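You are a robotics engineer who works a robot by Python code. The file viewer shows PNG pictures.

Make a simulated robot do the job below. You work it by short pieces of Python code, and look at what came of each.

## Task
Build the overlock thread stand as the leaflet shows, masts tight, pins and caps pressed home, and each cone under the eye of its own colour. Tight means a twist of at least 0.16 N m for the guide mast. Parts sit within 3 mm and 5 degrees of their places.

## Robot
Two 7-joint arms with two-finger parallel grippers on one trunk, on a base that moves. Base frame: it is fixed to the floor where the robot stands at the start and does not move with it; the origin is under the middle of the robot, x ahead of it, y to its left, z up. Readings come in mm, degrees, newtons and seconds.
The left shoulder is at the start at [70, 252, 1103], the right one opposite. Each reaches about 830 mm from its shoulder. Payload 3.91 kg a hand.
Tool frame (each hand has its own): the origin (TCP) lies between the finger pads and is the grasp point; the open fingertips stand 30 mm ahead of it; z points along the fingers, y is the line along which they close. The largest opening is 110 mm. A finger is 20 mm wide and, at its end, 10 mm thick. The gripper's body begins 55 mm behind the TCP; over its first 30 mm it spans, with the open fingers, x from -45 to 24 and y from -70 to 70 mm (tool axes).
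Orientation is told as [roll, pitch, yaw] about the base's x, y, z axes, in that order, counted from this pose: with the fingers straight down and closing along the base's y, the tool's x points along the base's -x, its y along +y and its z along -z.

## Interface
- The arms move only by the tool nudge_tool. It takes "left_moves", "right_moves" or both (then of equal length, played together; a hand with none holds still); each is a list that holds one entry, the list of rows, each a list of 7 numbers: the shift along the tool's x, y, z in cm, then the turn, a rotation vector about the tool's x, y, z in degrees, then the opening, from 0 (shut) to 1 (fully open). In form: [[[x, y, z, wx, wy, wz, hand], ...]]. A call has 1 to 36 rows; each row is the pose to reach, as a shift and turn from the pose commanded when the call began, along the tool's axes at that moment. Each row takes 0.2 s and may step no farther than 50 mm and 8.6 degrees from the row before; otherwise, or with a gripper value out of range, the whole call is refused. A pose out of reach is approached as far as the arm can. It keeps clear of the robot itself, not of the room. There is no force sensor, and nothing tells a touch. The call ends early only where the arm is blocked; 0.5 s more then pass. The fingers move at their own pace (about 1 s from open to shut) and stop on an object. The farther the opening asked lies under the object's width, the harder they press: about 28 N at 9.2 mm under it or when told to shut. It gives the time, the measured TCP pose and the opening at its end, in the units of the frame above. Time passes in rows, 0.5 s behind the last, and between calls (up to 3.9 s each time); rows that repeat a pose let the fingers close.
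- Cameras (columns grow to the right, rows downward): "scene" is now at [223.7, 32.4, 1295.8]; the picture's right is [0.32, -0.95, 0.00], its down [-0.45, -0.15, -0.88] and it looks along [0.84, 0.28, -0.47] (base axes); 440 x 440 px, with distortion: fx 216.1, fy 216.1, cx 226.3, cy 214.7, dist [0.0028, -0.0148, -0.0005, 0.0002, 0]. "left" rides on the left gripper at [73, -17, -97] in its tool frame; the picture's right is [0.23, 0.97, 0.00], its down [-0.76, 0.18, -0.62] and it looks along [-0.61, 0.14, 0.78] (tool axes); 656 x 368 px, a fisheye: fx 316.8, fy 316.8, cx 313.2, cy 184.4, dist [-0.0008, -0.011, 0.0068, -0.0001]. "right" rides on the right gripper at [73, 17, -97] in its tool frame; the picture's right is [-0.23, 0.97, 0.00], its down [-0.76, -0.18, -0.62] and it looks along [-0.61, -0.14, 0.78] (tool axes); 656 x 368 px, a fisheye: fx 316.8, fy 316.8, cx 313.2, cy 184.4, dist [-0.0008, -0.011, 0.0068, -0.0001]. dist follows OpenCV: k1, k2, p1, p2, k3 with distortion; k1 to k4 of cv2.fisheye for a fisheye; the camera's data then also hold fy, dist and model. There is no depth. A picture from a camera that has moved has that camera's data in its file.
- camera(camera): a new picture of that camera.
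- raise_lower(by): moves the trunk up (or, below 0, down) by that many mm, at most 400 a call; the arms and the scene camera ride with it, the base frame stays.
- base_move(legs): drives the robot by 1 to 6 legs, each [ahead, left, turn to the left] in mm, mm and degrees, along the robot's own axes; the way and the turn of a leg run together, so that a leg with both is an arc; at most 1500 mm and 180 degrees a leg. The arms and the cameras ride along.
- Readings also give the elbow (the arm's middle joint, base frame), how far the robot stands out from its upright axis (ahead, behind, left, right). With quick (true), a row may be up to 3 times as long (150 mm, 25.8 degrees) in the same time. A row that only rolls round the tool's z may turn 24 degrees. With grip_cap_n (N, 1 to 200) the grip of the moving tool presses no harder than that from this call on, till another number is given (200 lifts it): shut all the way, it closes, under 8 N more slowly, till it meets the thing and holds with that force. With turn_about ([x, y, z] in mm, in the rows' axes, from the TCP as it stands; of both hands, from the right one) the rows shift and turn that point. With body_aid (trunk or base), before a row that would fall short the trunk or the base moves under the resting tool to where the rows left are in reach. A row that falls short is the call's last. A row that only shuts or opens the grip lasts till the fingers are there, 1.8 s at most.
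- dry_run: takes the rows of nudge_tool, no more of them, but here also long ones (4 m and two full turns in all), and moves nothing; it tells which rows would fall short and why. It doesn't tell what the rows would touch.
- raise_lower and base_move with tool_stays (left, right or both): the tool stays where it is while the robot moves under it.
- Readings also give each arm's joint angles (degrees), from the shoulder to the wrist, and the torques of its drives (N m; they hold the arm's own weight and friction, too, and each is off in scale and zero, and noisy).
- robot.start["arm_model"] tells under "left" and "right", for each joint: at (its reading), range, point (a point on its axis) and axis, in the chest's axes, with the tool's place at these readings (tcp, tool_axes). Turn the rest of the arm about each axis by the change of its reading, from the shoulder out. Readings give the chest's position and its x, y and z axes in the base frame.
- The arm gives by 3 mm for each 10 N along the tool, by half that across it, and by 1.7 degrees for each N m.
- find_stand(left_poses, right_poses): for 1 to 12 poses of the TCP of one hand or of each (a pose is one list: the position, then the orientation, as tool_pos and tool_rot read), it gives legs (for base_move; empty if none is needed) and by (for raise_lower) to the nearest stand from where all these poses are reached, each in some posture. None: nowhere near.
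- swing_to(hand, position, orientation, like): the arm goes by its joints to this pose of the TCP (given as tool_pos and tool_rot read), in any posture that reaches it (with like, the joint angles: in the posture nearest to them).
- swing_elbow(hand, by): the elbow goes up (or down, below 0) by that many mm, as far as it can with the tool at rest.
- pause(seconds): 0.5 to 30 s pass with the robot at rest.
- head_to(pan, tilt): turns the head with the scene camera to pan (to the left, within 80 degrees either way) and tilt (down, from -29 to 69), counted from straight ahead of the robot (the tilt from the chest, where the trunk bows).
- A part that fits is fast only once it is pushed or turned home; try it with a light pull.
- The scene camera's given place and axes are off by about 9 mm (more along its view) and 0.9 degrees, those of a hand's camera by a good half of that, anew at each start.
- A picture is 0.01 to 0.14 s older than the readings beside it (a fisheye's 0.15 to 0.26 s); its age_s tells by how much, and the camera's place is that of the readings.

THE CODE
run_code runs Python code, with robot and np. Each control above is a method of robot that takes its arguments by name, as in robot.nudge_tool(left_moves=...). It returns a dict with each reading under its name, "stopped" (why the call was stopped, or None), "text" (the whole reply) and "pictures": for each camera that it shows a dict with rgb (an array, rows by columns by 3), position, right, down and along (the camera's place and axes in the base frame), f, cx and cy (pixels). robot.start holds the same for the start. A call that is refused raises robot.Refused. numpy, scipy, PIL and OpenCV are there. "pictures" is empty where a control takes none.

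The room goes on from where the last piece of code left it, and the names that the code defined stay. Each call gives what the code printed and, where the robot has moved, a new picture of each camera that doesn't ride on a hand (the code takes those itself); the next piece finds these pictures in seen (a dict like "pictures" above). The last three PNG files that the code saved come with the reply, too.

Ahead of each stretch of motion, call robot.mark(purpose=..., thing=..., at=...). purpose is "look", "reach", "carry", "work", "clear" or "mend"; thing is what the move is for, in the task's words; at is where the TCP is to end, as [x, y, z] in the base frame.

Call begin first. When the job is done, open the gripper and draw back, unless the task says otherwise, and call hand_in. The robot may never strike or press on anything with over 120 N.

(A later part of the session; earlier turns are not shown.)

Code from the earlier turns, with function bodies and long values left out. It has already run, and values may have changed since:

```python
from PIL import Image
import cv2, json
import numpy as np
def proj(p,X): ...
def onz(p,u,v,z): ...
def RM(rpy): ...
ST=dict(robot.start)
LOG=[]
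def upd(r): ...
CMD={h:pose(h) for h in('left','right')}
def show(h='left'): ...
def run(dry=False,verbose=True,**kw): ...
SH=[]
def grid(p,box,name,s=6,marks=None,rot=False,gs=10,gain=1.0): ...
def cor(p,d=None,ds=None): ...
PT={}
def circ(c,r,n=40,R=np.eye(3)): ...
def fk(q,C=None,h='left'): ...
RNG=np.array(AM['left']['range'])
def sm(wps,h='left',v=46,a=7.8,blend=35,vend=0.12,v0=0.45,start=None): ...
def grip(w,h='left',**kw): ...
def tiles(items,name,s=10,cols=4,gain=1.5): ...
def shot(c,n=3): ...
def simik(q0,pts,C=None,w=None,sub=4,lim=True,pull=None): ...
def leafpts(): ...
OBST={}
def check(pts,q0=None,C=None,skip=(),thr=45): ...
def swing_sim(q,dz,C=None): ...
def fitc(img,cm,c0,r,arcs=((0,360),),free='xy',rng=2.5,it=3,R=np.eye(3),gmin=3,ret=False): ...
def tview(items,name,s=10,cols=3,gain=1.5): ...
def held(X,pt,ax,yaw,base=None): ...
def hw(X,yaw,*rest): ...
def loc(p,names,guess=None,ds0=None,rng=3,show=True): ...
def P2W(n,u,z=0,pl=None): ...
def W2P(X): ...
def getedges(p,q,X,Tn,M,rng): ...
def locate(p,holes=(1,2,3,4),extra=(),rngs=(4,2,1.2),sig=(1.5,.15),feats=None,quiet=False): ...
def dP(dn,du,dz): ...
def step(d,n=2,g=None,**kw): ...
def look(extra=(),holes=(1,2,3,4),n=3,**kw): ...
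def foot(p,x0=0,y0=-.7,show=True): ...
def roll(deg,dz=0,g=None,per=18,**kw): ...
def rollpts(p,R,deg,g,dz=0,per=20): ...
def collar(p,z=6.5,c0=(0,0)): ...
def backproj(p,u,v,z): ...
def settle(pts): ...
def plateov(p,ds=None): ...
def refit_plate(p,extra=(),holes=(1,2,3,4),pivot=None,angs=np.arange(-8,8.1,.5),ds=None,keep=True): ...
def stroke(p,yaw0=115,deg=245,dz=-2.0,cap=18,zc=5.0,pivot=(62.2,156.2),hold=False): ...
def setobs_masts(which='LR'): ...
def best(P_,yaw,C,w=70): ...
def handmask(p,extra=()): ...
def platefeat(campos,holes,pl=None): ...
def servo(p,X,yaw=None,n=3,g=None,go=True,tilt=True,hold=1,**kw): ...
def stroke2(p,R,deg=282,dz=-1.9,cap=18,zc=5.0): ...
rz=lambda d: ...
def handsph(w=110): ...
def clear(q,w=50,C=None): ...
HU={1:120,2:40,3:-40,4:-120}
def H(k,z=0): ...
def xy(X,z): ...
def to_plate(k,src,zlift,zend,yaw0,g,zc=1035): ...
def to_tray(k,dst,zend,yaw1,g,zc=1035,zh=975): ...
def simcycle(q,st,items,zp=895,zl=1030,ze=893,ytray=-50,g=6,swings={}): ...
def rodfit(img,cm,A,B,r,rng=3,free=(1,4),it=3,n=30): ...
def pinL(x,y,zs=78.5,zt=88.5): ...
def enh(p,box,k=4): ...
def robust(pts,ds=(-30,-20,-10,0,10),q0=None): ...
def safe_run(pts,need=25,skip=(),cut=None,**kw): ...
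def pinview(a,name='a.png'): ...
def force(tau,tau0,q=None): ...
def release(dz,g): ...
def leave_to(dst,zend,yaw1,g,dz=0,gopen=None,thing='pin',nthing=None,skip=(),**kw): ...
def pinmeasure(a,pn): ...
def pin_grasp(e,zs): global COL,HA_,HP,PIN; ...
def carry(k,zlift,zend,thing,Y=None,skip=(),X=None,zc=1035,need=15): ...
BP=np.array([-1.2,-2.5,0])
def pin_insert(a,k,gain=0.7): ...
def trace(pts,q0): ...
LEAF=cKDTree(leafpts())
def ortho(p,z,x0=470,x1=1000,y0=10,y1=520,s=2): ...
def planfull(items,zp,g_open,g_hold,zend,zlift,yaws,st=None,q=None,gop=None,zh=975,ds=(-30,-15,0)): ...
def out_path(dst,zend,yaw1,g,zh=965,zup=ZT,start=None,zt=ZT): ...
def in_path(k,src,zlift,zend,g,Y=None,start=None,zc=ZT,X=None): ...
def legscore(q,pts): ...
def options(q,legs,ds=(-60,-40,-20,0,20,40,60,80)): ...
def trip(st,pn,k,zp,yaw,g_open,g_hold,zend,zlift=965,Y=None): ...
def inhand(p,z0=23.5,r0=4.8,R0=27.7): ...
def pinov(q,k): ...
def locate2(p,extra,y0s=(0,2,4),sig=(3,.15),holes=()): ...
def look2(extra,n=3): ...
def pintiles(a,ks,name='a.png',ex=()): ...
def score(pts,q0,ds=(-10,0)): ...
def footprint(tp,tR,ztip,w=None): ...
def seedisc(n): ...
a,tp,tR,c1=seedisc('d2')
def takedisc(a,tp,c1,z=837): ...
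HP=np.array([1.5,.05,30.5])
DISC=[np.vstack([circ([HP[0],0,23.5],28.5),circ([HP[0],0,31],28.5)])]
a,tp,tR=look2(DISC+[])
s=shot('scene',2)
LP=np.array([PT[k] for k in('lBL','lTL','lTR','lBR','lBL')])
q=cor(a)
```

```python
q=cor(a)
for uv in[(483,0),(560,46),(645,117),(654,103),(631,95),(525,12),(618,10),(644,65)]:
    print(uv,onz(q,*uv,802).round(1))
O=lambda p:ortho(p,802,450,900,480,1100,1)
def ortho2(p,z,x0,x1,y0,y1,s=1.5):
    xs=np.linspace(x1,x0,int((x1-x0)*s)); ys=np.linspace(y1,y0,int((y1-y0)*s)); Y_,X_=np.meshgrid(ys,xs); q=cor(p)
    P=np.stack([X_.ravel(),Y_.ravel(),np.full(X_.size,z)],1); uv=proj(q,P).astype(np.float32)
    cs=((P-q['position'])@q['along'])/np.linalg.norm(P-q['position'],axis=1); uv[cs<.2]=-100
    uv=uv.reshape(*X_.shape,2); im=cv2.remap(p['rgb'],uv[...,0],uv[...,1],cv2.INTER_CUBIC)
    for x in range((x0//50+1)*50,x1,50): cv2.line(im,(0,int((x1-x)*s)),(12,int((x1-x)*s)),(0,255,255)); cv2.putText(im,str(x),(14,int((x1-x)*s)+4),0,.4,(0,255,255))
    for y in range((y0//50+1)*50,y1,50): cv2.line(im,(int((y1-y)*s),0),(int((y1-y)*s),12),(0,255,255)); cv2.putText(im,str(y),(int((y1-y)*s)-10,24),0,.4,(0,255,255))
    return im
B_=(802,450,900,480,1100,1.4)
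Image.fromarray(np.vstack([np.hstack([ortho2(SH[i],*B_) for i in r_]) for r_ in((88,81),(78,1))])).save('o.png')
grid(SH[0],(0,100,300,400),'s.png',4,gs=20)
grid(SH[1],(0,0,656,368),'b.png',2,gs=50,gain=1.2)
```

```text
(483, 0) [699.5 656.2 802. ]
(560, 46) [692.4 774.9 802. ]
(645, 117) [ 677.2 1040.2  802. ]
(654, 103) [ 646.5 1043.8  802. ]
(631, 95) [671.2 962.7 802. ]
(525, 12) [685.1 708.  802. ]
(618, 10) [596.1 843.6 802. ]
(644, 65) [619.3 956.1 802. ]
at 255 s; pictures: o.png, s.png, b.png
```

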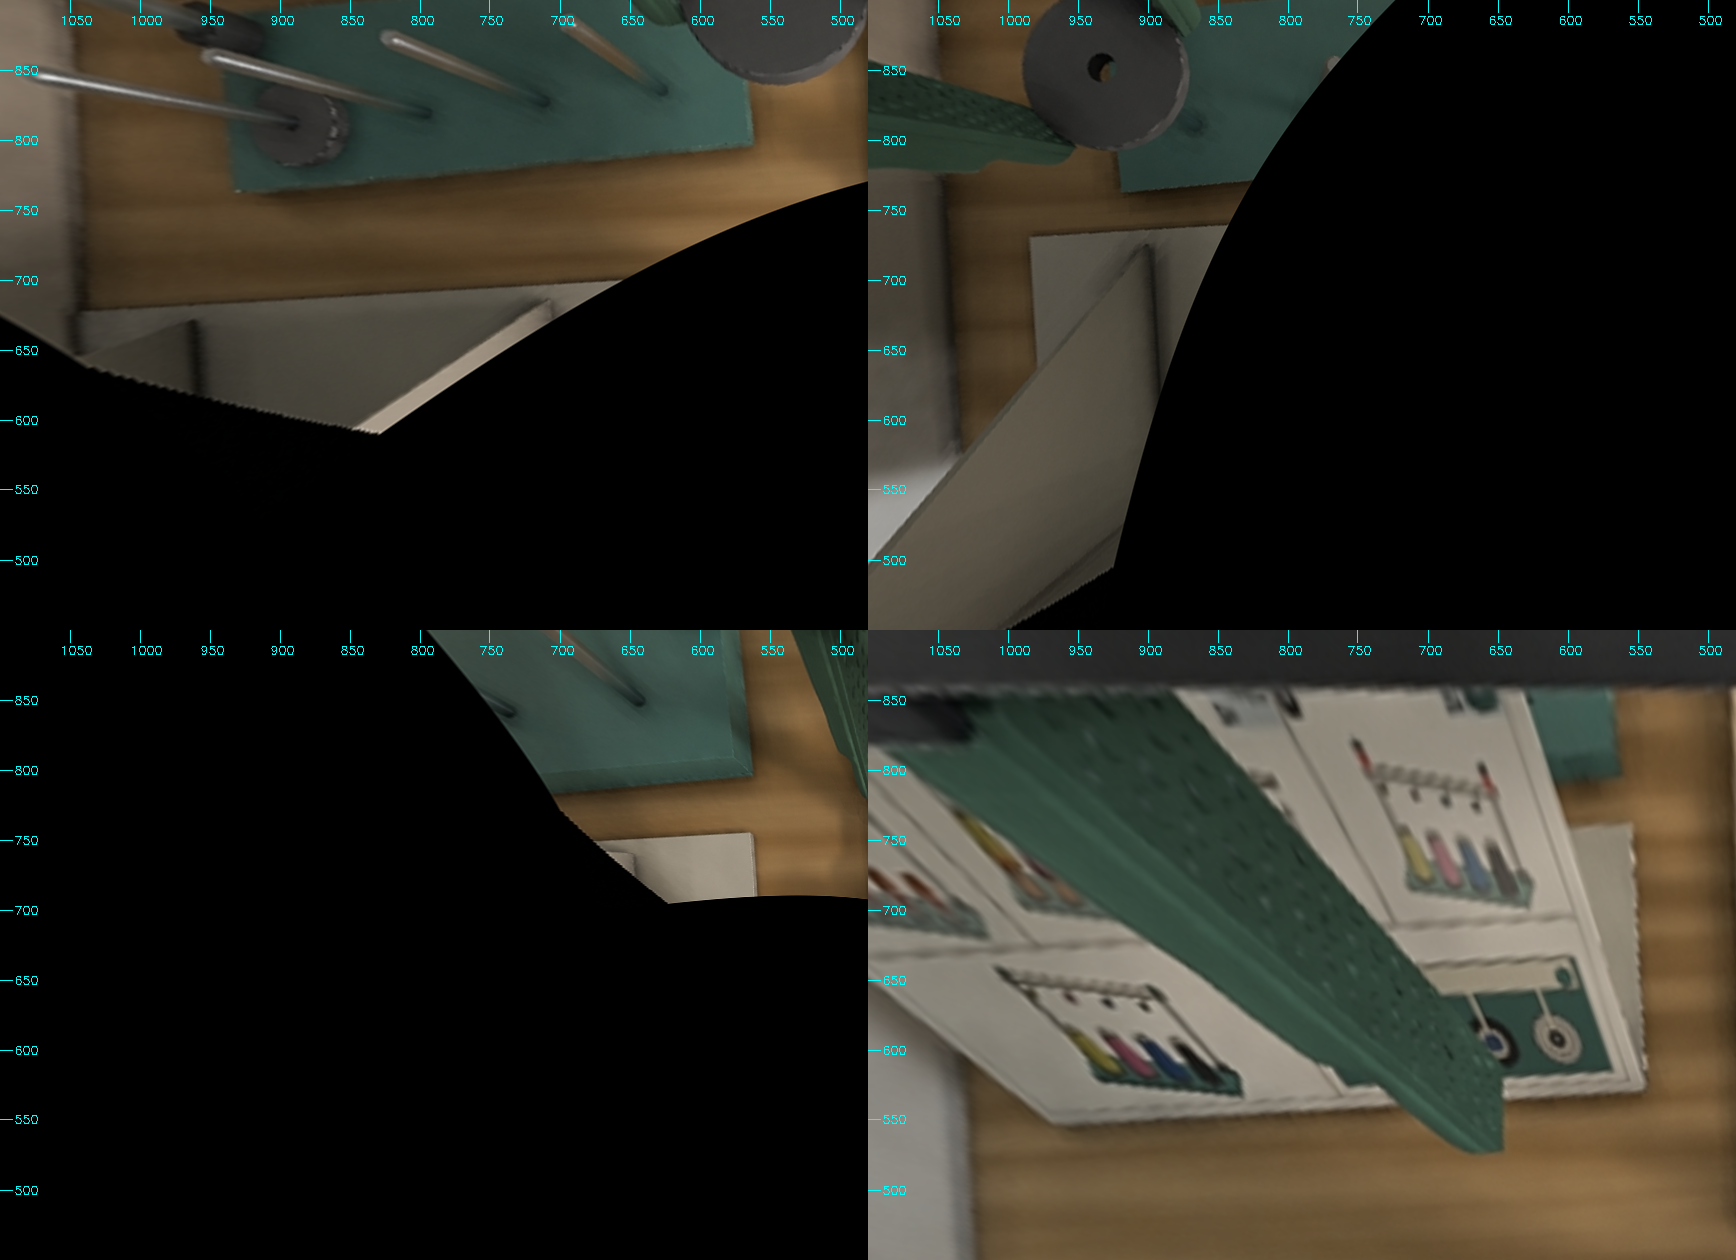

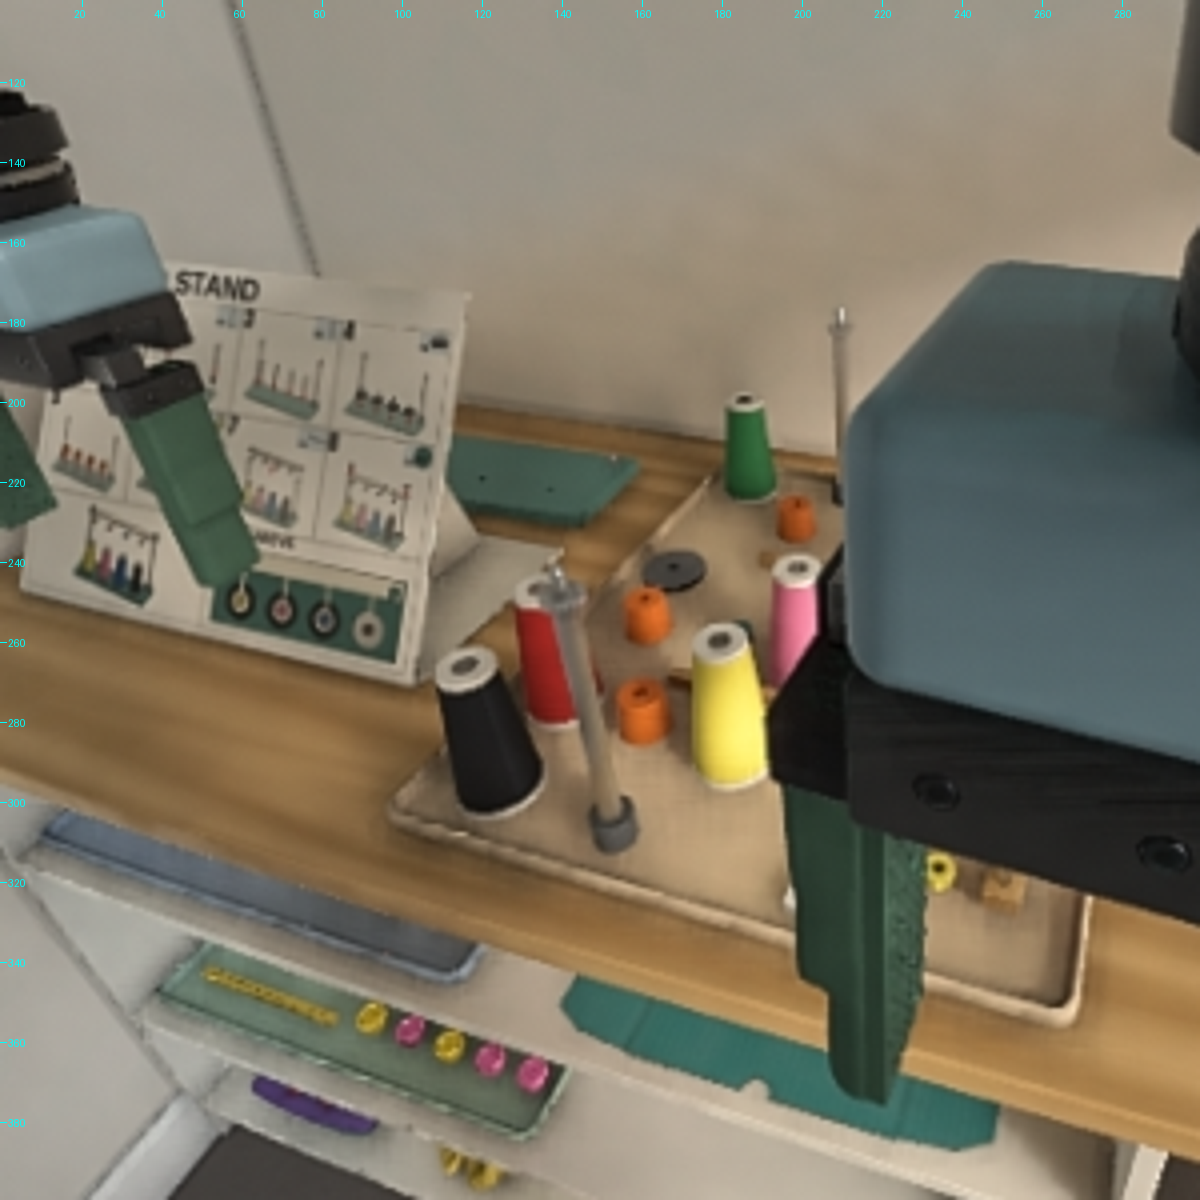

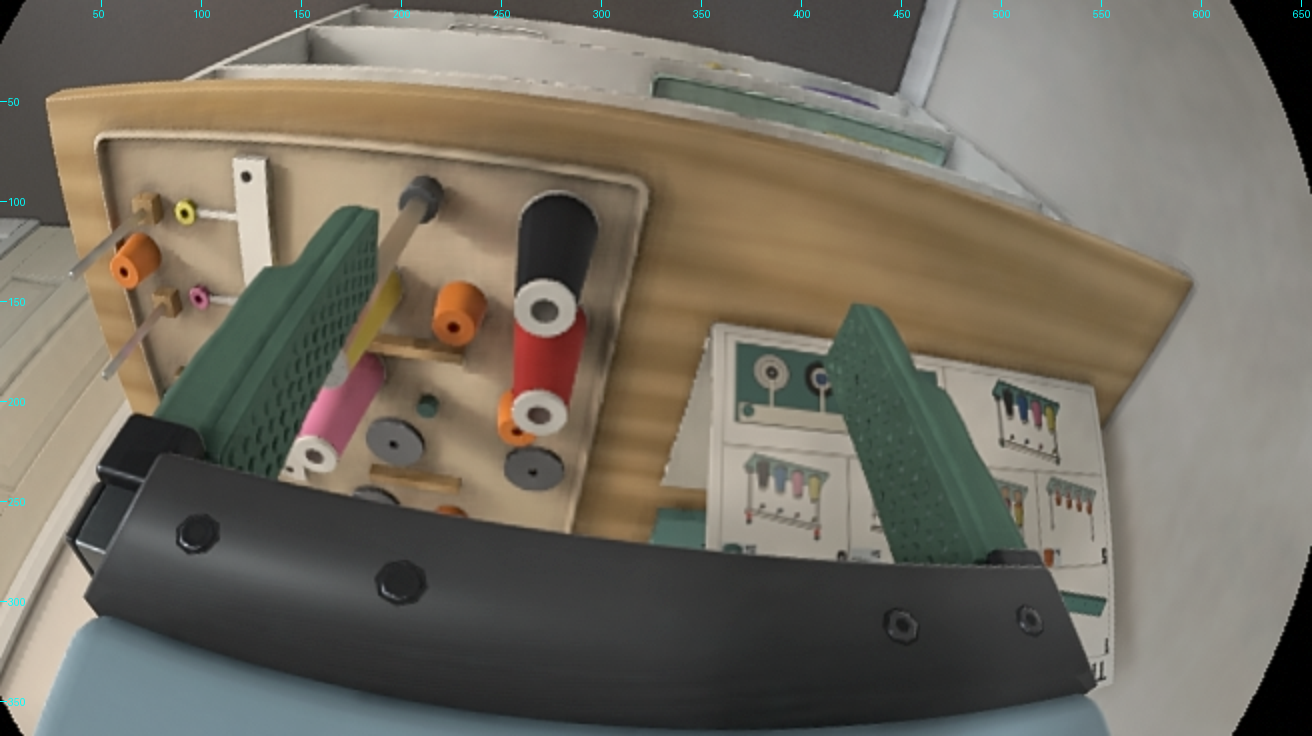

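```python
print(RNG.T)
LEAF0={k:PT[k].copy() for k in('lBL','lTL','lTR','lBR')}
def setleaf(d):
    global LEAF
    keep={k:PT[k].copy() for k in LEAF0}
    for k in LEAF0: PT[k]=LEAF0[k].copy()
    P=leafpts()+np.array([d[0],d[1],0.])
    for k in LEAF0: PT[k]=LEAF0[k]+[d[0],d[1],0.]
    LEAF=type(LEAF)(P)
setleaf((-53,59))
LP=np.array([PT[k] for k in('lBL','lTL','lTR','lBR','lBL')])
grid(s,(0,200,160,330),'s.png',6,[proj(cor(s),np.linspace(LP[1],LP[2],20)),proj(cor(s),np.linspace(LP[1],LP[0],20))])
q0=ST['left_joint angles']
X=H(2)+BP-RM([0,0,38])@np.array([HP[0],HP[1],0])
pts=settle(sm([(xy(X,1013),38,44),(xy(X,950),38,44,32)],vend=.05)); end=[(np.array(xy(X,z)),pts[-1][1],.4) for z in(930,900,880,865)]
for d in(0,10,20,50,100,150,200,230,260,290):
    q1=swing_sim(q0,d) if d else np.array(q0); print(d,q1.round(),fk(q1)[2][3].round(),round(clear(q1,55)['leaf_arm']))
options(q0,[pts,end],ds=(200,230,260,280))
```

```text
[[ -66.  -23. -147.    2. -164. -115. -172.]
 [ 170.  147.  147.  144.  164.  115.  172.]]
0 [ -46.   49.   79.  112.   78. -104.   57.] [ 608.  739. 1122.] -10
10 [ -49.   50.   80.  112.   79. -102.   58.] [ 608.  742. 1131.] 0
20 [ -52.   50.   81.  112.   80. -100.   58.] [ 608.  745. 1141.] 9
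50 [-61.  51.  83. 112.  84. -94.  59.] [ 609.  750. 1171.] 39
100 [-66.  51.  85. 112.  86. -91.  59.] [ 610.  752. 1189.] 57
150 [-66.  51.  85. 112.  86. -91.  59.] [ 610.  752. 1189.] 57
200 [-66.  51.  85. 112.  86. -91.  59.] [ 610.  752. 1189.] 57
230 [-66.  51.  85. 112.  86. -91.  59.] [ 610.  752. 1189.] 57
260 [-66.  51.  85. 112.  86. -91.  59.] [ 610.  752. 1189.] 57
290 [-66.  51.  85. 112.  86. -91.  59.] [ 610.  752. 1189.] 57
  swing 200: clr  15 lim  0 J1 -61 J2  30 J5  80 | clr -42 lim  6 J1 -53 J2  31 J5  75
  swing 230: clr  15 lim  0 J1 -61 J2  30 J5  80 | clr -42 lim  6 J1 -53 J2  31 J5  75
  swing 260: clr  15 lim  0 J1 -61 J2  30 J5  80 | clr -42 lim  6 J1 -53 J2  31 J5  75
  swing 280: clr  15 lim  0 J1 -61 J2  30 J5  80 | clr -42 lim  6 J1 -53 J2  31 J5  75
at 255 s; pictures: s.png
```

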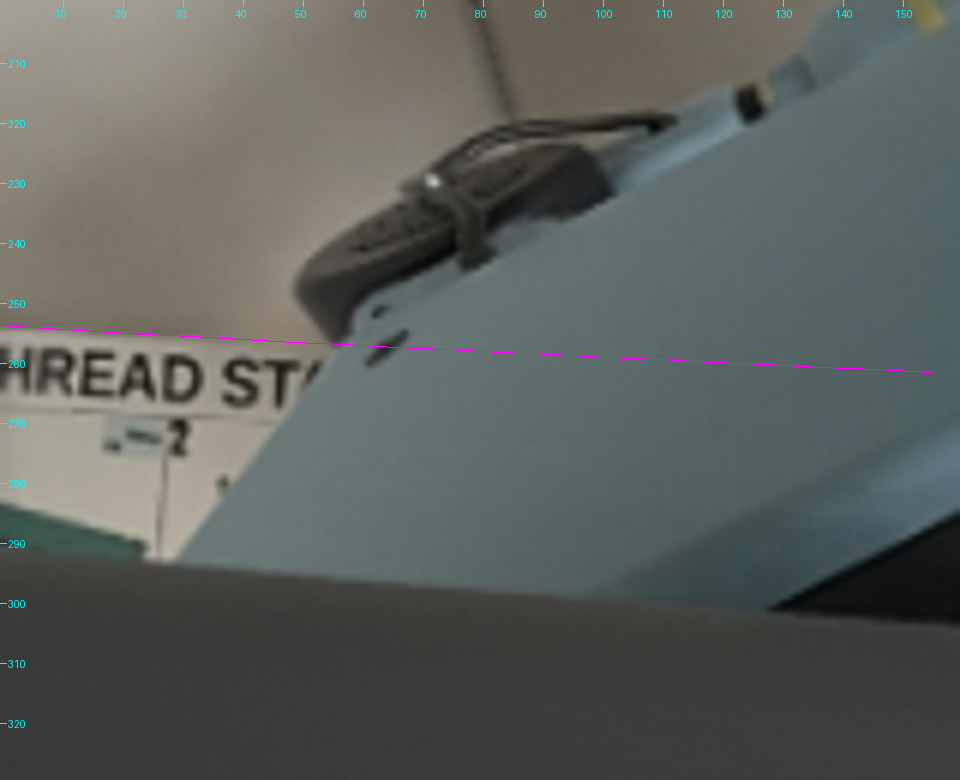

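```python
q1=swing_sim(q0,60); print(q1.round()); c,R=CMD['left']
for dst,yw in(([800,380,1005],0),([790,330,1005],0),([770,300,1005],0),([800,300,1005],0),([760,350,1005],0),([730,380,1020],0)):
    P_=sm([(dst,yw,44)],vend=.2); Q=simik(q1,P_); print(dst,len(P_),Q[-1].round(),fk(Q[-1])[2][3].round(),'min arm',round(min(clear(q,55)['leaf_arm'] for q in Q)))
    for d in(60,120,160):
        q2=swing_sim(Q[-1],d); print('     swing',d,q2.round(),fk(q2)[2][3].round())
print(fk(q0)[2].round(), fk(q0)[3].round(2))
```

```text
[-64.  51.  84. 112.  85. -92.  59.]
[800, 380, 1005] 5 [-62.  71.  80. 110.  87. -91.  74.] [ 685.  666. 1193.] min arm 50
     swing 60 [-66.  71.  83. 110.  88. -89.  74.] [ 685.  667. 1200.]
     swing 120 [-66.  71.  83. 110.  88. -89.  74.] [ 685.  667. 1200.]
     swing 160 [-66.  71.  83. 110.  88. -89.  74.] [ 685.  667. 1200.]
[790, 330, 1005] 6 [-62.  78.  79. 108.  88. -89.  80.] [ 706.  627. 1199.] min arm 50
     swing 60 [-66.  78.  82. 108.  88. -89.  80.] [ 706.  627. 1204.]
     swing 120 [-66.  78.  82. 108.  88. -89.  80.] [ 706.  627. 1204.]
     swing 160 [-66.  78.  82. 108.  88. -89.  80.] [ 706.  627. 1204.]
[770, 300, 1005] 7 [-62.  83.  78. 110.  88. -89.  85.] [ 715.  604. 1204.] min arm 49
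     swing 60 [-66.  83.  82. 110.  89. -88.  85.] [ 715.  604. 1206.]
     swing 120 [-66.  83.  82. 110.  89. -88.  85.] [ 715.  604. 1206.]
     swing 160 [-66.  83.  82. 110.  89. -88.  85.] [ 715.  604. 1206.]
[800, 300, 1005] 7 [-62.  84.  78. 103.  89. -88.  80.] [ 717.  597. 1205.] min arm 50
     swing 60 [-66.  84.  82. 103.  89. -88.  80.] [ 717.  597. 1207.]
     swing 120 [-66.  84.  82. 103.  89. -88.  80.] [ 717.  597. 1207.]
     swing 160 [-66.  84.  82. 103.  89. -88.  80.] [ 717.  597. 1207.]
[760, 350, 1005] 6 [-62.  74.  79. 117.  87. -90.  83.] [ 694.  651. 1195.] min arm 49
     swing 60 [-66.  74.  82. 117.  88. -89.  83.] [ 694.  651. 1201.]
     swing 120 [-66.  74.  82. 117.  88. -89.  83.] [ 694.  651. 1201.]
     swing 160 [-66.  74.  82. 117.  88. -89.  83.] [ 694.  651. 1201.]
[730, 380, 1020] 6 [-63.  67.  83. 125.  88. -94.  85.] [ 674.  683. 1191.] min arm 49
     swing 60 [-66.  67.  86. 125.  89. -92.  85.] [ 674.  683. 1199.]
     swing 120 [-66.  67.  86. 125.  89. -92.  85.] [ 674.  683. 1199.]
     swing 160 [-66.  67.  86. 125.  89. -92.  85.] [ 674.  683. 1199.]
[[ 333.  473. 1212.]
 [ 400.  493. 1212.]
 [ 455.  572. 1183.]
 [ 608.  739. 1122.]
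 [ 689.  678. 1140.]
 [ 808.  515. 1192.]
 [ 808.  515. 1137.]] [[-0.96 -0.3  -0.  ]
 [ 0.13 -0.42 -0.9 ]
 [-0.55 -0.79  0.28]
 [-0.03 -0.32 -0.95]
 [-0.57  0.78 -0.25]
 [-0.81 -0.59  0.  ]
 [-0.    0.    1.  ]]
at 255 s; pictures: none, as the robot has not moved
```

```python
def jpath(qa,qb,n=21,w=55):
    o={}; P=[]
    for t in np.linspace(0,1,n):
        q=np.array(qa)+(np.array(qb)-qa)*t; p,R_,pp,ax=fk(q); P.append(np.r_[p,np.degrees(np.arccos(-R_[2,2]))])
        for k,v in clear(q,w).items(): o[k]=min(o.get(k,1e9),round(v))
    return np.array(P),{k:v for k,v in o.items() if v<70}
qref=np.array([43,133,-75,112,123,-44,47.])
for tgt,yw in(([810,514,1010],4),([812,560,1060],20),([812,640,1060],30),([812,779,1040],38)):
    qb=simik(qref,sm([(tgt,yw,44)],start=fk(qref)[:2]))[-1]
    for d in(-60,0,20):
        qb2=swing_sim(qb,d) if d else qb
        P,o=jpath(q1,qb2); print(tgt,d,qb2.round(),o); print('    ',P[::4].round().tolist())
```

```text
[810, 514, 1010] -60 [ 66. 130. -80. 111. 108. -60.  55.] {'leaf_arm': 1, 'cY': 54, 'cP': -2, 'mastR': 65}
     [[809.0, 515.0, 1002.0, 1.0], [738.0, 351.0, 937.0, 14.0], [690.0, 272.0, 937.0, 15.0], [715.0, 280.0, 961.0, 8.0], [784.0, 367.0, 1001.0, 5.0], [810.0, 514.0, 1010.0, 0.0]]
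[810, 514, 1010] 0 [ 43. 134. -75. 111. 124. -45.  46.] {'leaf_arm': 10, 'cY': 19, 'cP': -7, 'HB': 60, 'mastR': 65}
     [[809.0, 515.0, 1002.0, 1.0], [728.0, 355.0, 929.0, 17.0], [665.0, 284.0, 913.0, 21.0], [679.0, 295.0, 920.0, 17.0], [753.0, 372.0, 959.0, 10.0], [810.0, 514.0, 1010.0, 0.0]]
[810, 514, 1010] 20 [ 34. 136. -73. 111. 133. -40.  40.] {'leaf_arm': 14, 'cY': -1, 'cP': -7, 'HA': 54, 'HB': 53, 'mastR': 65}
     [[809.0, 515.0, 1002.0, 1.0], [722.0, 356.0, 926.0, 18.0], [651.0, 290.0, 905.0, 25.0], [660.0, 305.0, 906.0, 22.0], [738.0, 377.0, 943.0, 14.0], [810.0, 514.0, 1010.0, 0.0]]
[812, 560, 1060] -60 [ 66. 139. -78. 109. 115. -65.  61.] {'leaf_arm': 6, 'cY': 61, 'cP': 7, 'mastR': 65}
     [[809.0, 515.0, 1002.0, 1.0], [736.0, 346.0, 943.0, 15.0], [693.0, 271.0, 952.0, 14.0], [729.0, 288.0, 989.0, 8.0], [800.0, 392.0, 1046.0, 8.0], [812.0, 560.0, 1060.0, 0.0]]
[812, 560, 1060] 0 [ 46. 142. -78. 109. 132. -51.  50.] {'leaf_arm': 13, 'cY': 20, 'cP': -6, 'HB': 65, 'mastR': 65}
     [[809.0, 515.0, 1002.0, 1.0], [723.0, 350.0, 932.0, 18.0], [665.0, 286.0, 923.0, 22.0], [691.0, 307.0, 942.0, 18.0], [772.0, 397.0, 999.0, 11.0], [812.0, 560.0, 1060.0, 0.0]]
[812, 560, 1060] 20 [ 38. 144. -78. 109. 141. -45.  43.] {'leaf_arm': 16, 'cY': 0, 'cP': -3, 'HA': 61, 'HB': 57, 'mastR': 65}
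     [[809.0, 515.0, 1002.0, 1.0], [716.0, 352.0, 928.0, 20.0], [649.0, 294.0, 912.0, 26.0], [672.0, 319.0, 924.0, 24.0], [756.0, 404.0, 980.0, 15.0], [812.0, 560.0, 1060.0, 0.0]]
[812, 640, 1060] -60 [ 70. 145. -87. 105. 116. -65.  58.] {'leaf_arm': 7, 'cY': 68, 'cP': 4, 'mastR': 51}
     [[809.0, 515.0, 1002.0, 1.0], [737.0, 344.0, 940.0, 15.0], [705.0, 274.0, 951.0, 13.0], [758.0, 307.0, 998.0, 9.0], [832.0, 442.0, 1066.0, 10.0], [812.0, 640.0, 1060.0, 0.0]]
[812, 640, 1060] 0 [ 51. 145. -89. 105. 135. -51.  46.] {'leaf_arm': 12, 'cY': 26, 'cP': -8, 'HB': 57, 'mastR': 54}
     [[809.0, 515.0, 1002.0, 1.0], [721.0, 351.0, 925.0, 19.0], [670.0, 295.0, 914.0, 23.0], [714.0, 331.0, 938.0, 19.0], [800.0, 447.0, 1007.0, 12.0], [812.0, 640.0, 1060.0, 0.0]]
[812, 640, 1060] 20 [ 42. 145. -90. 105. 146. -46.  38.] {'leaf_arm': 14, 'cR': 64, 'cY': 8, 'cP': -1, 'HA': 53, 'HB': 45, 'mastR': 56}
     [[809.0, 515.0, 1002.0, 1.0], [712.0, 355.0, 919.0, 21.0], [651.0, 307.0, 900.0, 28.0], [690.0, 346.0, 916.0, 26.0], [781.0, 453.0, 982.0, 16.0], [812.0, 640.0, 1060.0, 0.0]]
[812, 779, 1040] -60 [  74.  147. -102.   88.  123.  -63.   41.] {'leaf_arm': 6, 'cP': -1, 'mastR': 27}
     [[809.0, 515.0, 1002.0, 1.0], [742.0, 350.0, 925.0, 16.0], [730.0, 292.0, 929.0, 16.0], [814.0, 348.0, 987.0, 12.0], [888.0, 532.0, 1071.0, 11.0], [812.0, 779.0, 1040.0, 0.0]]
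[812, 779, 1040] 0 [  62.  145. -106.   88.  137.  -55.   33.] {'leaf_arm': 8, 'cY': 56, 'cP': -8, 'cG': 66, 'HB': 44, 'mastR': 16}
     [[809.0, 515.0, 1002.0, 1.0], [728.0, 358.0, 913.0, 20.0], [702.0, 311.0, 898.0, 24.0], [778.0, 368.0, 936.0, 19.0], [864.0, 533.0, 1020.0, 11.0], [812.0, 779.0, 1040.0, 0.0]]
[812, 779, 1040] 20 [  53.  142. -110.   88.  150.  -50.   24.] {'leaf_arm': 9, 'cY': 39, 'cP': 2, 'cG': 65, 'HA': 53, 'HB': 20, 'mastR': 16, 'pin4': 62}
     [[809.0, 515.0, 1002.0, 1.0], [716.0, 366.0, 904.0, 23.0], [676.0, 329.0, 879.0, 31.0], [745.0, 386.0, 902.0, 27.0], [840.0, 538.0, 983.0, 15.0], [812.0, 779.0, 1040.0, 0.0]]
at 255 s; pictures: none, as the robot has not moved
```

```python
for sw in(40,55):
  q1=swing_sim(q0,sw)
  for dst,yw in(([800,240,1005],0),([790,200,1005],0),([770,220,1005],0),([790,170,1005],0),([790,220,1040],0)):
    P_=sm([(dst,yw,44)],vend=.2); Q=simik(q1,P_); print(sw,dst,len(P_),Q[-1].round(),fk(Q[-1])[2][3].round(),'min arm',round(min(clear(q,55)['leaf_arm'] for q in Q)))
    for d in(60,120):
        q2=swing_sim(Q[-1],d); print('     swing',d,q2.round(),fk(q2)[2][3].round())
```

```text
40 [800, 240, 1005] 8 [-57.  94.  71.  96.  91. -86.  83.] [ 731.  540. 1216.] min arm 30
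     swing 60 [ -8. 104.  10.  96. 101. -74.  81.] [ 726.  529. 1276.]
     swing 120 [ -5. 117.  -4.  96. 115. -60.  77.] [ 710.  500. 1336.]
40 [790, 200, 1005] 9 [-58. 101.  70.  92.  93. -84.  85.] [ 734.  502. 1224.] min arm 30
     swing 60 [-24. 109.  25.  92. 104. -72.  83.] [ 726.  489. 1284.]
     swing 120 [-16. 122.   4.  92. 120. -58.  77.] [ 704.  457. 1344.]
40 [770, 220, 1005] 9 [-57.  97.  70.  99.  91. -85.  89.] [ 732.  525. 1220.] min arm 30
     swing 60 [-15. 106.  18.  99. 101. -73.  87.] [ 726.  514. 1279.]
     swing 120 [ -9. 118.   1.  99. 114. -60.  83.] [ 709.  486. 1339.]
40 [790, 170, 1005] 10 [-59. 106.  70.  87.  94. -83.  85.] [ 733.  471. 1229.] min arm 30
     swing 60 [-32. 114.  31.  87. 107. -71.  82.] [ 723.  456. 1289.]
     swing 120 [-23. 128.   7.  87. 126. -57.  75.] [ 696.  420. 1349.]
40 [790, 220, 1040] 9 [-56.  97.  75.  95.  92. -91.  85.] [ 732.  523. 1224.] min arm 31
     swing 60 [-12. 105.  21.  95. 103. -79.  83.] [ 725.  517. 1283.]
     swing 120 [ -6. 118.   2.  95. 115. -66.  79.] [ 707.  495. 1343.]
55 [800, 240, 1005] 8 [-62.  94.  76.  96.  90. -86.  83.] [ 731.  540. 1214.] min arm 45
     swing 60 [ -8. 103.  11.  96. 101. -74.  81.] [ 726.  529. 1274.]
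     swing 120 [ -5. 116.  -4.  96. 114. -61.  77.] [ 711.  501. 1333.]
55 [790, 200, 1005] 9 [-62. 101.  76.  92.  92. -85.  85.] [ 734.  502. 1220.] min arm 45
     swing 60 [-25. 108.  27.  92. 103. -73.  83.] [ 727.  490. 1279.]
     swing 120 [-16. 121.   5.  92. 119. -59.  78.] [ 707.  460. 1339.]
55 [770, 220, 1005] 9 [-62.  97.  76.  99.  91. -86.  89.] [ 732.  526. 1217.] min arm 45
     swing 60 [-16. 105.  20.  99. 100. -74.  87.] [ 727.  515. 1276.]
     swing 120 [ -9. 118.   2.  99. 113. -61.  83.] [ 710.  488. 1336.]
55 [790, 170, 1005] 10 [-63. 106.  75.  87.  93. -84.  85.] [ 733.  472. 1223.] min arm 45
     swing 60 [-34. 113.  34.  87. 106. -72.  83.] [ 725.  459. 1283.]
     swing 120 [-23. 126.   9.  87. 124. -58.  76.] [ 700.  426. 1343.]
55 [790, 220, 1040] 9 [-61.  97.  80.  95.  92. -92.  85.] [ 732.  523. 1221.] min arm 46
     swing 60 [-13. 105.  22.  95. 102. -79.  83.] [ 726.  518. 1280.]
     swing 120 [ -6. 117.   3.  95. 115. -67.  79.] [ 708.  497. 1340.]
at 255 s; pictures: none, as the robot has not moved
```

```python
robot.mark(purpose='mend',thing='leaflet (elbow clear of it)',at=list(map(float,CMD['left'][0])))
r=upd(robot.swing_elbow(hand='left',by=60)); show('left'); print(r['stopped'])
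s=shot('scene',2); a=shot('left',2)
grid(s,(0,200,160,330),'s.png',6,[proj(cor(s),np.linspace(LP[1],LP[2],20))])
P_=sm([([790,200,1010],0,44)],vend=.2); Q=check(P_,thr=40)
```

```text
left t 256.1 pos [ 810.6  514.4 1001.6] rot [-0.2 -0.1  3.7] w 54.5 | meas-cmd [ 1.99  2.37 -1.87] [-0.19 -0.11  0.08] | stopped None
   q [-65.3, 51.1, 84.3, 111.4, 85.8, -91.2, 59.2] elbow [610.8, 751.1, 1186.5] tau [-2.74, 1.74, 7.82, -0.73, -0.14, 0.06, -0.04]
None
rows 9 err 0.0 q [-65. 101.  79.  92.  91. -86.  85.] elbow [ 734.  503. 1219.] {'leaf_arm': (56, 1)}
at 256 s; pictures: scene, s.png
```

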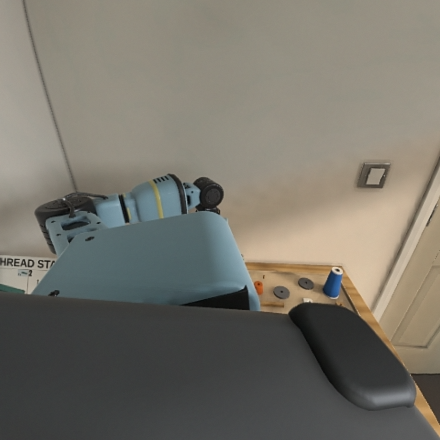

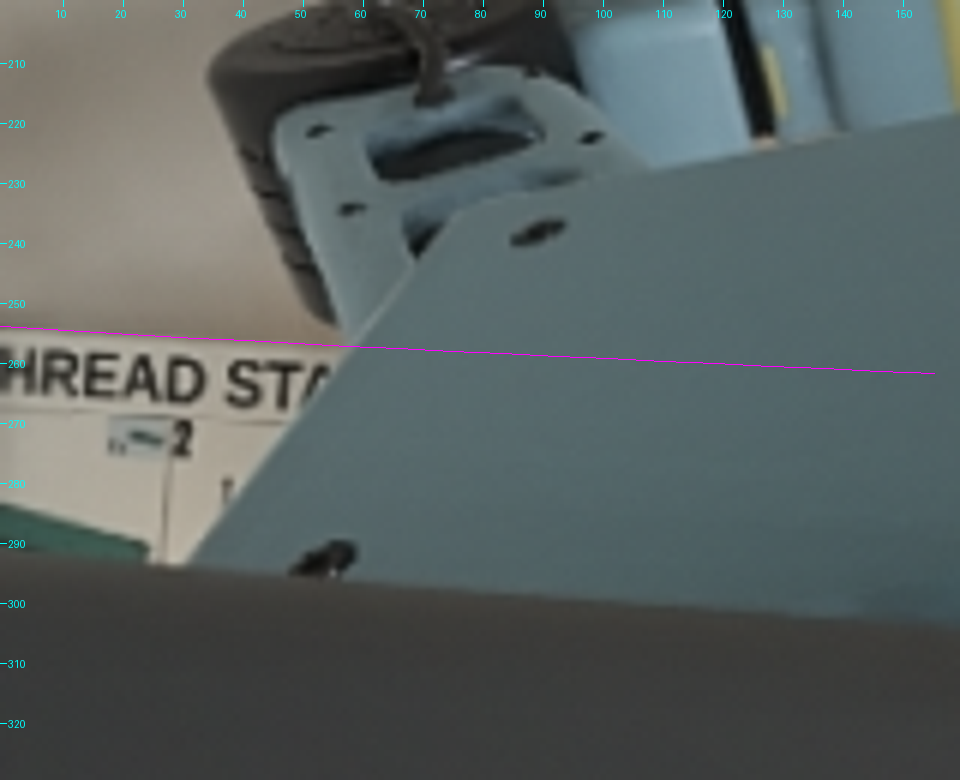

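```python
robot.mark(purpose='mend',thing='grey disc (elbow back up)',at=[790.,200.,1010.])
P_=sm([([790,200,1010],0,44)],vend=.08)
safe_run(P_,need=30)
a=shot('left',3); q0=ST['left_joint angles']
Image.fromarray(ortho(a,813.3,470,1000,10,520,2)).save('o.png')
W=[([812,520,1005],25,44),(xy(X,1013),38,44),(xy(X,950),38,44,32)]
pts=settle(sm(W,vend=.05)); end=[(np.array(xy(X,z)),pts[-1][1],.4) for z in(930,900,880,865)]
options(q0,[pts,end],ds=(60,80,100,120,140,160))
```

```text
left t 258.2 pos [ 793.2  203.  1009.3] rot [0.2 0.  0.3] w 54.5 | meas-cmd [ 3.2  3.  -0.7] [0.2 0.  0.3] | stopped None
   q [-46.5, 101.7, 56.9, 91.9, 94.9, -82.3, 84.8] elbow [733.7, 500.1, 1234.6] tau [10.1, 6.05, 8.05, -1.6, -0.18, 0.23, -0.05]
   predicted [-65. 101.  79.  92.  91. -86.  85.] real [-46. 102.  57.  92.  95. -82.  85.] min clr 56
  swing  60: clr -55 lim  0 J1 -42 J2  29 J5  62 | clr -61 lim 12 J1 -36 J2  27 J5  57
  swing  80: clr 103 lim  3 J1  75 J2 138 J5 126 | clr  48 lim 10 J1  85 J2 131 J5 124
  swing 100: clr 107 lim  4 J1  72 J2 137 J5 129 | clr  51 lim 11 J1  82 J2 129 J5 128
  swing 120: clr 111 lim  5 J1  69 J2 136 J5 133 | clr  55 lim 12 J1  79 J2 128 J5 133
  swing 140: clr 116 lim  5 J1  65 J2 135 J5 139 | clr  60 lim 13 J1  76 J2 126 J5 139
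  swing 160: clr 122 lim  7 J1  59 J2 132 J5 149 | clr  67 lim 13 J1  70 J2 123 J5 150
at 258 s; pictures: scene, o.png
```

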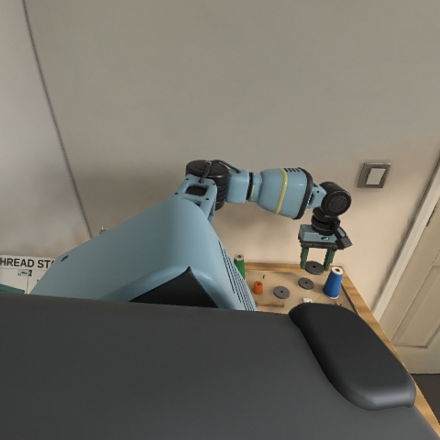

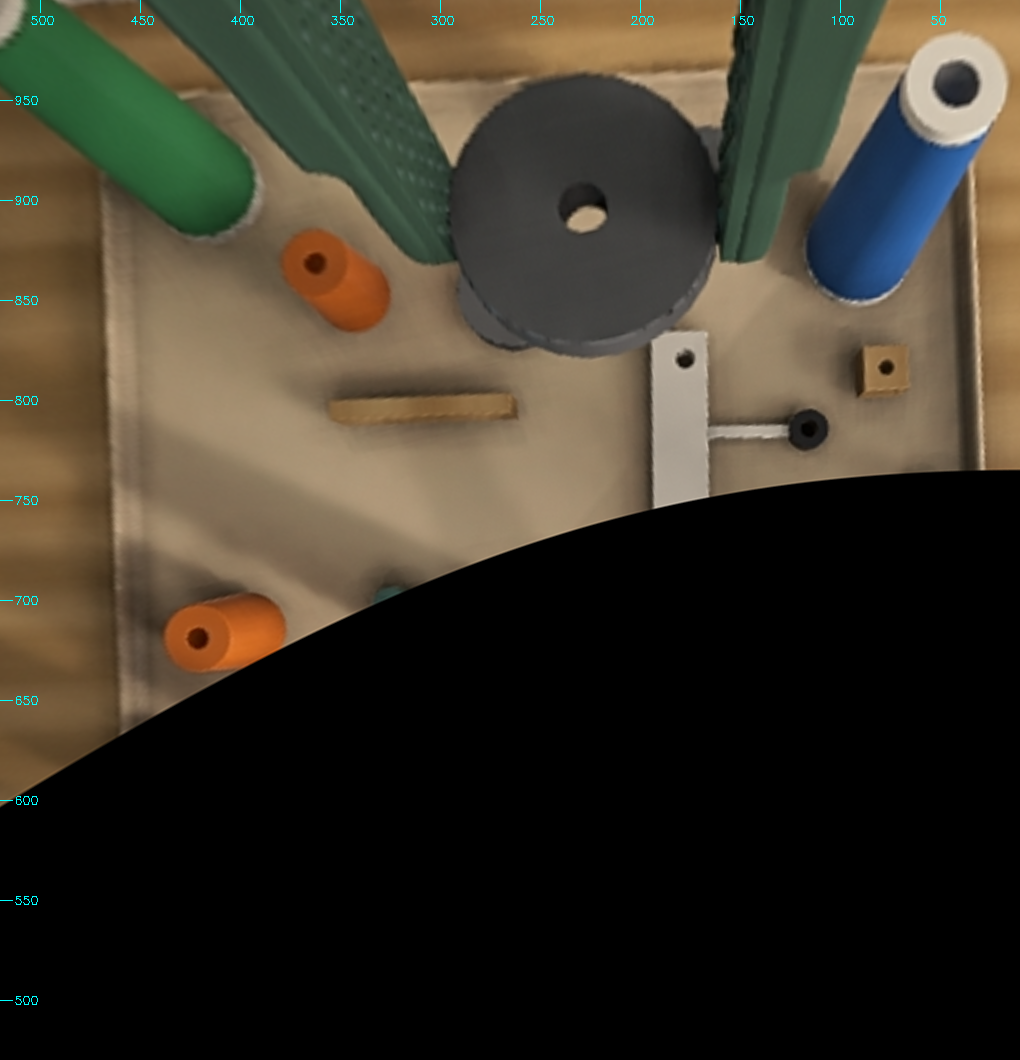

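```python
SHT=a
def margin(pts,q0,ds=(-45,-25,0)):
    o=[]
    for d in ds:
        Q=simik(swing_sim(q0,d) if d else q0,pts,sub=2); o.append((round(min(clear(q,pt[2]*110)['leaf_arm'] for q,pt in zip(Q,pts))),round(Q[:,1].min())))
    return o
r=upd(robot.swing_elbow(hand='left',by=150)); show('left'); print(r['stopped'])
m=margin(pts,ST['left_joint angles']); print(m); check(pts,thr=25)
if min(x[0] for x in m)>30 and min(x[1] for x in m)>95:
    robot.mark(purpose='carry',thing='grey disc',at=list(map(float,xy(X,865))))
    safe_run(pts,need=30)
    a,tp,tR=look2(DISC+[]); h,o,h2=inhand(a); pintiles(a,[(2,0),(3,95),(1,95)])
    q=cor(a); grid(a,(0,0,656,368),'b.png',2,plateov(a)[:4]+sum([pinov(q,k) for k in(1,2,3)],[]),gs=50,gain=1.3)
```

```text
left t 260.5 pos [ 792.8  202.7 1009.7] rot [0.1 0.  0.2] w 54.4 | meas-cmd [ 2.8  2.7 -0.3] [0.1 0.  0.2] | stopped None
   q [-16.2, 134.7, -9.1, 92.2, 138.4, -48.3, 66.5] elbow [671.2, 421.3, 1387.8] tau [12.0, 9.87, 4.08, -5.55, -0.18, 0.08, 0.04]
None
[(109, 116), (113, 124), (119, 132)]
rows 18 err 0.0 q [  64.  134. -118.   86.  144.  -42.   28.] elbow [ 598.  724. 1352.] {'leaf_arm': (119, 16), 'pin2': (20, 17)}
left t 264.9 pos [817.3 780.7 949.1] rot [-0.1 -0.3 38. ] w 54.5 | meas-cmd [ 1.92  1.06 -0.9 ] [ 0.11 -0.3  -0.  ] | stopped None
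   q [65.2, 135.0, -117.8, 86.0, 140.8, -42.7, 30.3] elbow [595.4, 730.5, 1346.2] tau [-8.88, 11.04, 3.17, -5.15, -0.15, 0.21, 0.04]
   predicted [  64.  134. -118.   86.  143.  -42.   28.] real [  65.  135. -118.   86.  141.  -43.   30.] min clr 119
  locate2 93 n 61 [-1.28  2.01  0.71  0.    0.    0.06]
  held pt (plate) [ -0.72  40.69 103.21] tcp-cmd [0.3  3.08 0.4 ] rpy [-0.07, -0.22, 38.04]
  hole [ 1.8   0.1  23.5   4.88] rim [ 1.38  0.1  24.65 27.7 ] hole2 [ 1.09  0.27 24.65  4.93]
at 265 s; pictures: scene, a.png, b.png
```

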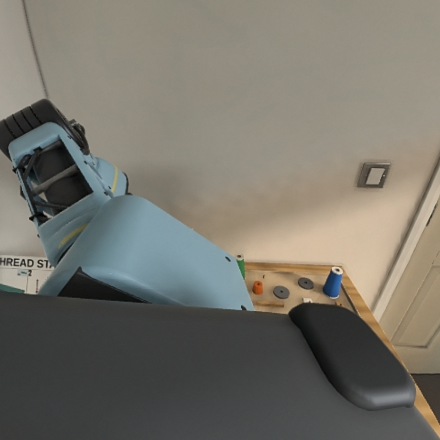

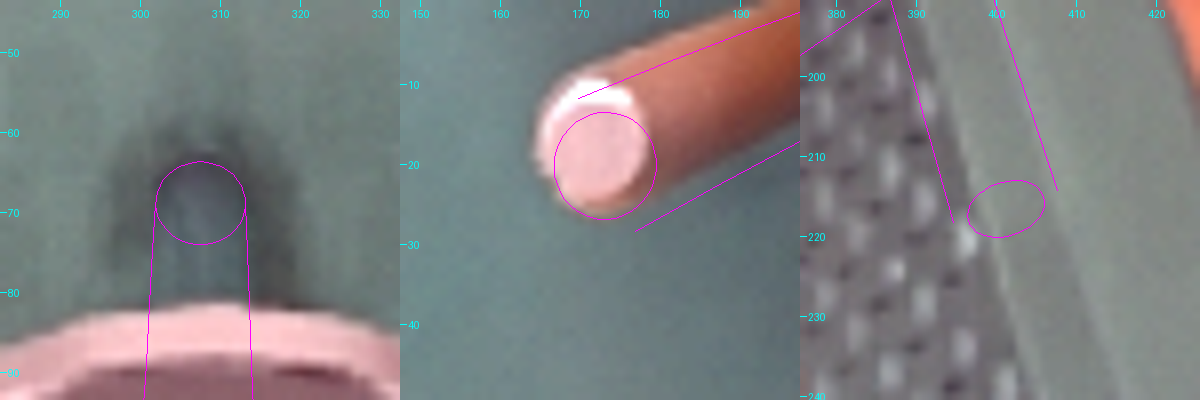

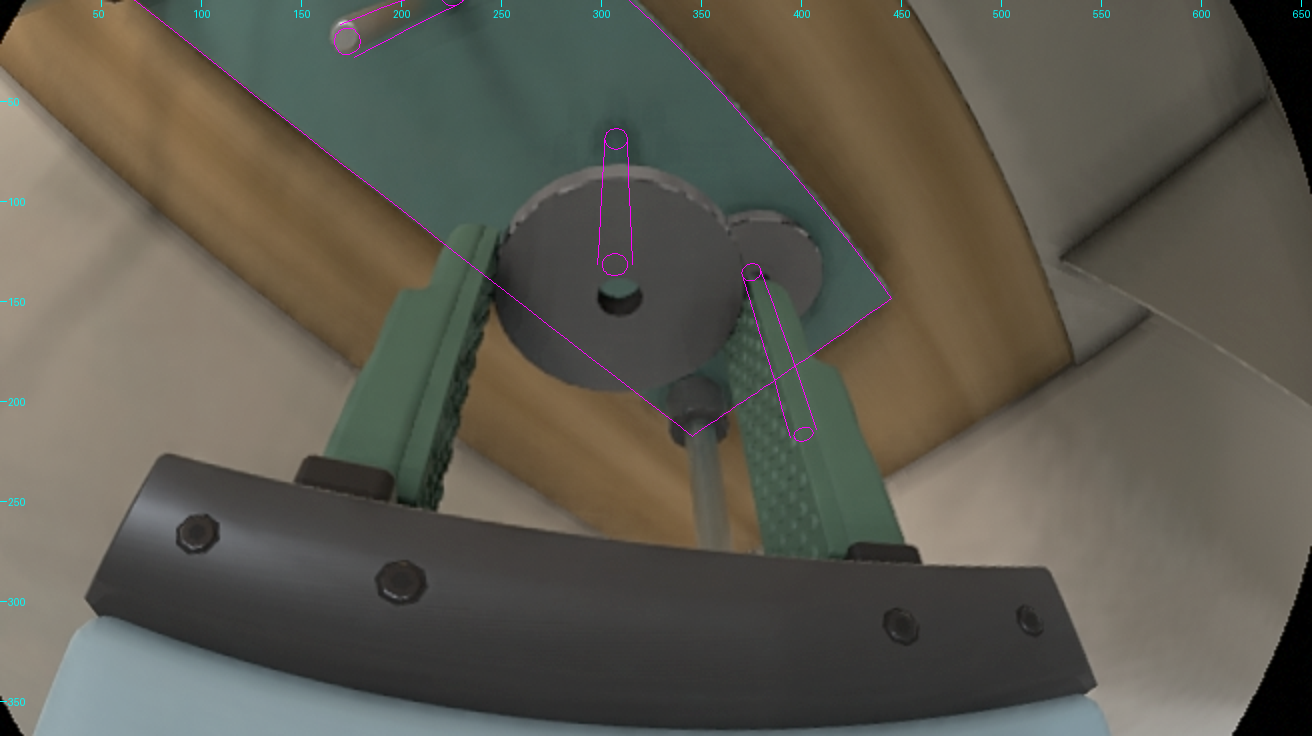

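```python
def thread(k,a,tp,tR,du=-.4,dn=0,z1=929,z2=864,g=44,rin=27.7):
    d=P2W(dn,HU[k]+du)-(tp+tR@HP); d[2]=0; c,R=CMD['left']; dz=z1-tp[2]; tau0=np.array(ST['left_joint torques']); print('  corr',d)
    run(left=[(c+d*f+[0,0,dz*t],R,g/110) for f,t in((1,.12),(1,.5),(1,.96),(1,1))],verbose=False)
    b=shot('left',2); F=force(ST['left_joint torques'],tau0); e=ST['left_tool_pos'][2]-CMD['left'][0][2]; print('  F',F,'dz',e)
    return b
b=thread(2,a,tp,tR)
tview([(b,(200,30,430,230),[circ([HP[0],0,23.5],27.7),circ([HP[0],0,23.5],4.9)])],'a.png',4,1,1.3)
```

```text
corr [ 0.82 -1.02  0.  ]
  F [ 0.24  0.02 -0.93] dz 0.696642104281068
at 266 s; pictures: scene, a.png
```

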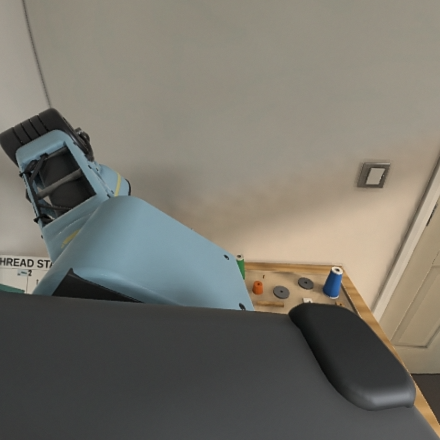

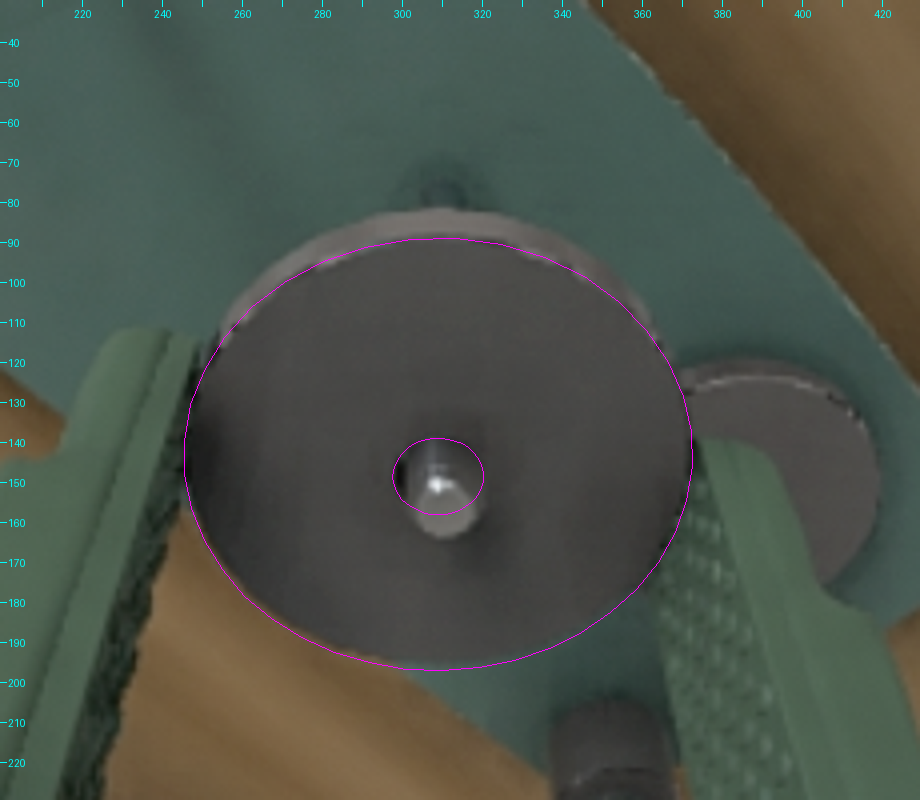

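```python
q=cor(SHT)
OLD={k:PT[k]-[-2.5,-8.5,0] for k in('HA','HB','HC','HD','bh1','bh2','cB','cG','cK','cP','cR','cY','cap1','cap2','d3','d4','eB','eK','eP','eY','p1','p2','p3','p4')}
def fromortho(p,x,y,z,z0=813.3): return onz(cor(p),*proj(cor(p),[x,y,z0]),z)
obs={}
for k,(u,v),z,r_ in(('HB',(198,638),837,4.7),('HC',(316,263),837,4.7),('bh2',(685,358),812.6,4.5),('eK',(809,429),812.5,3.5),('cB',(956,83),909.7,8),('p4',(886,367),816.5,3.3)):
    X0=fromortho(SHT,1000-v/2,520-u/2,z); c_=fitc(SHT['rgb'],q,X0,r_,free='xyr',rng=2); obs[k]=c_[:2]; print(k,c_,c_[:2]-OLD[k][:2])
A_=np.array([OLD[k][:2] for k in obs]); B_=np.array(list(obs.values()))
def rig(A_,B_):
    a0,b0=A_.mean(0),B_.mean(0); U,_,Vt=np.linalg.svd((A_-a0).T@(B_-b0)); Rm=(U@Vt).T; return (lambda X:(np.array(X)[...,:2]-a0)@Rm.T+b0),np.degrees(np.arctan2(Rm[1,0],Rm[0,0]))
TF,ang=rig(A_,B_); print(ang,TF(A_)-B_, TF([752.9,302.1]))
for k in OLD: PT[k]=np.r_[TF(OLD[k]),OLD[k][2]]
for k in('HA','HB','HC','HD','cB','cG','cK','cP','cR','cY'): OBST[k]=(PT[k][0],PT[k][1])+OBST[k][2:]
print({k:PT[k].round(1).tolist() for k in OLD})
```

```text
HB [683.9  401.69 837.     4.81] [ -0.87 -10.2 ]
HC [856.2  347.78 837.     4.86] [ -2.03 -10.3 ]
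bh2 [820.97 177.2  812.6    4.69] [-1.05 -9.9 ]
eK [785.87 114.87 812.5    4.19] [ -0.36 -10.09]
cB [878.45  89.49 909.7    7.71] [ -1.4  -12.63]
p4 [815.24  77.72 816.5    3.56] [ -1.19 -14.03]
-0.04776207699660752 [[-0.12 -0.89]
 [ 1.   -0.93]
 [-0.12 -1.3 ]
 [-0.86 -1.08]
 [ 0.15  1.38]
 [-0.06  2.83]] [751.83 290.95]
{'HA': [591.8, 343.7, 837.0], 'HB': [683.8, 400.8, 837.0], 'HC': [857.2, 346.8, 836.9], 'HD': [592.7, 52.6, 836.9], 'bh1': [509.0, 172.2, 812.6], 'bh2': [820.9, 175.9, 812.6], 'cB': [878.6, 90.9, 909.6], 'cG': [912.0, 424.2, 909.7], 'cK': [515.0, 404.5, 909.7], 'cP': [673.0, 255.8, 909.7], 'cR': [592.8, 412.5, 909.7], 'cY': [586.1, 270.4, 909.7], 'cap1': [697.8, 321.8, 815.9], 'cap2': [752.5, 50.6, 815.9], 'd3': [856.0, 266.0, 813.3], 'd4': [910.9, 170.1, 813.3], 'eB': [705.2, 112.7, 812.5], 'eK': [785.0, 113.8, 812.4], 'eP': [625.5, 111.9, 812.5], 'eY': [545.7, 110.8, 812.5], 'p1': [545.5, 70.4, 912.1], 'p2': [635.3, 73.8, 912.0], 'p3': [726.1, 76.7, 912.0], 'p4': [815.2, 80.5, 912.0]}
at 266 s; pictures: none, as the robot has not moved
```

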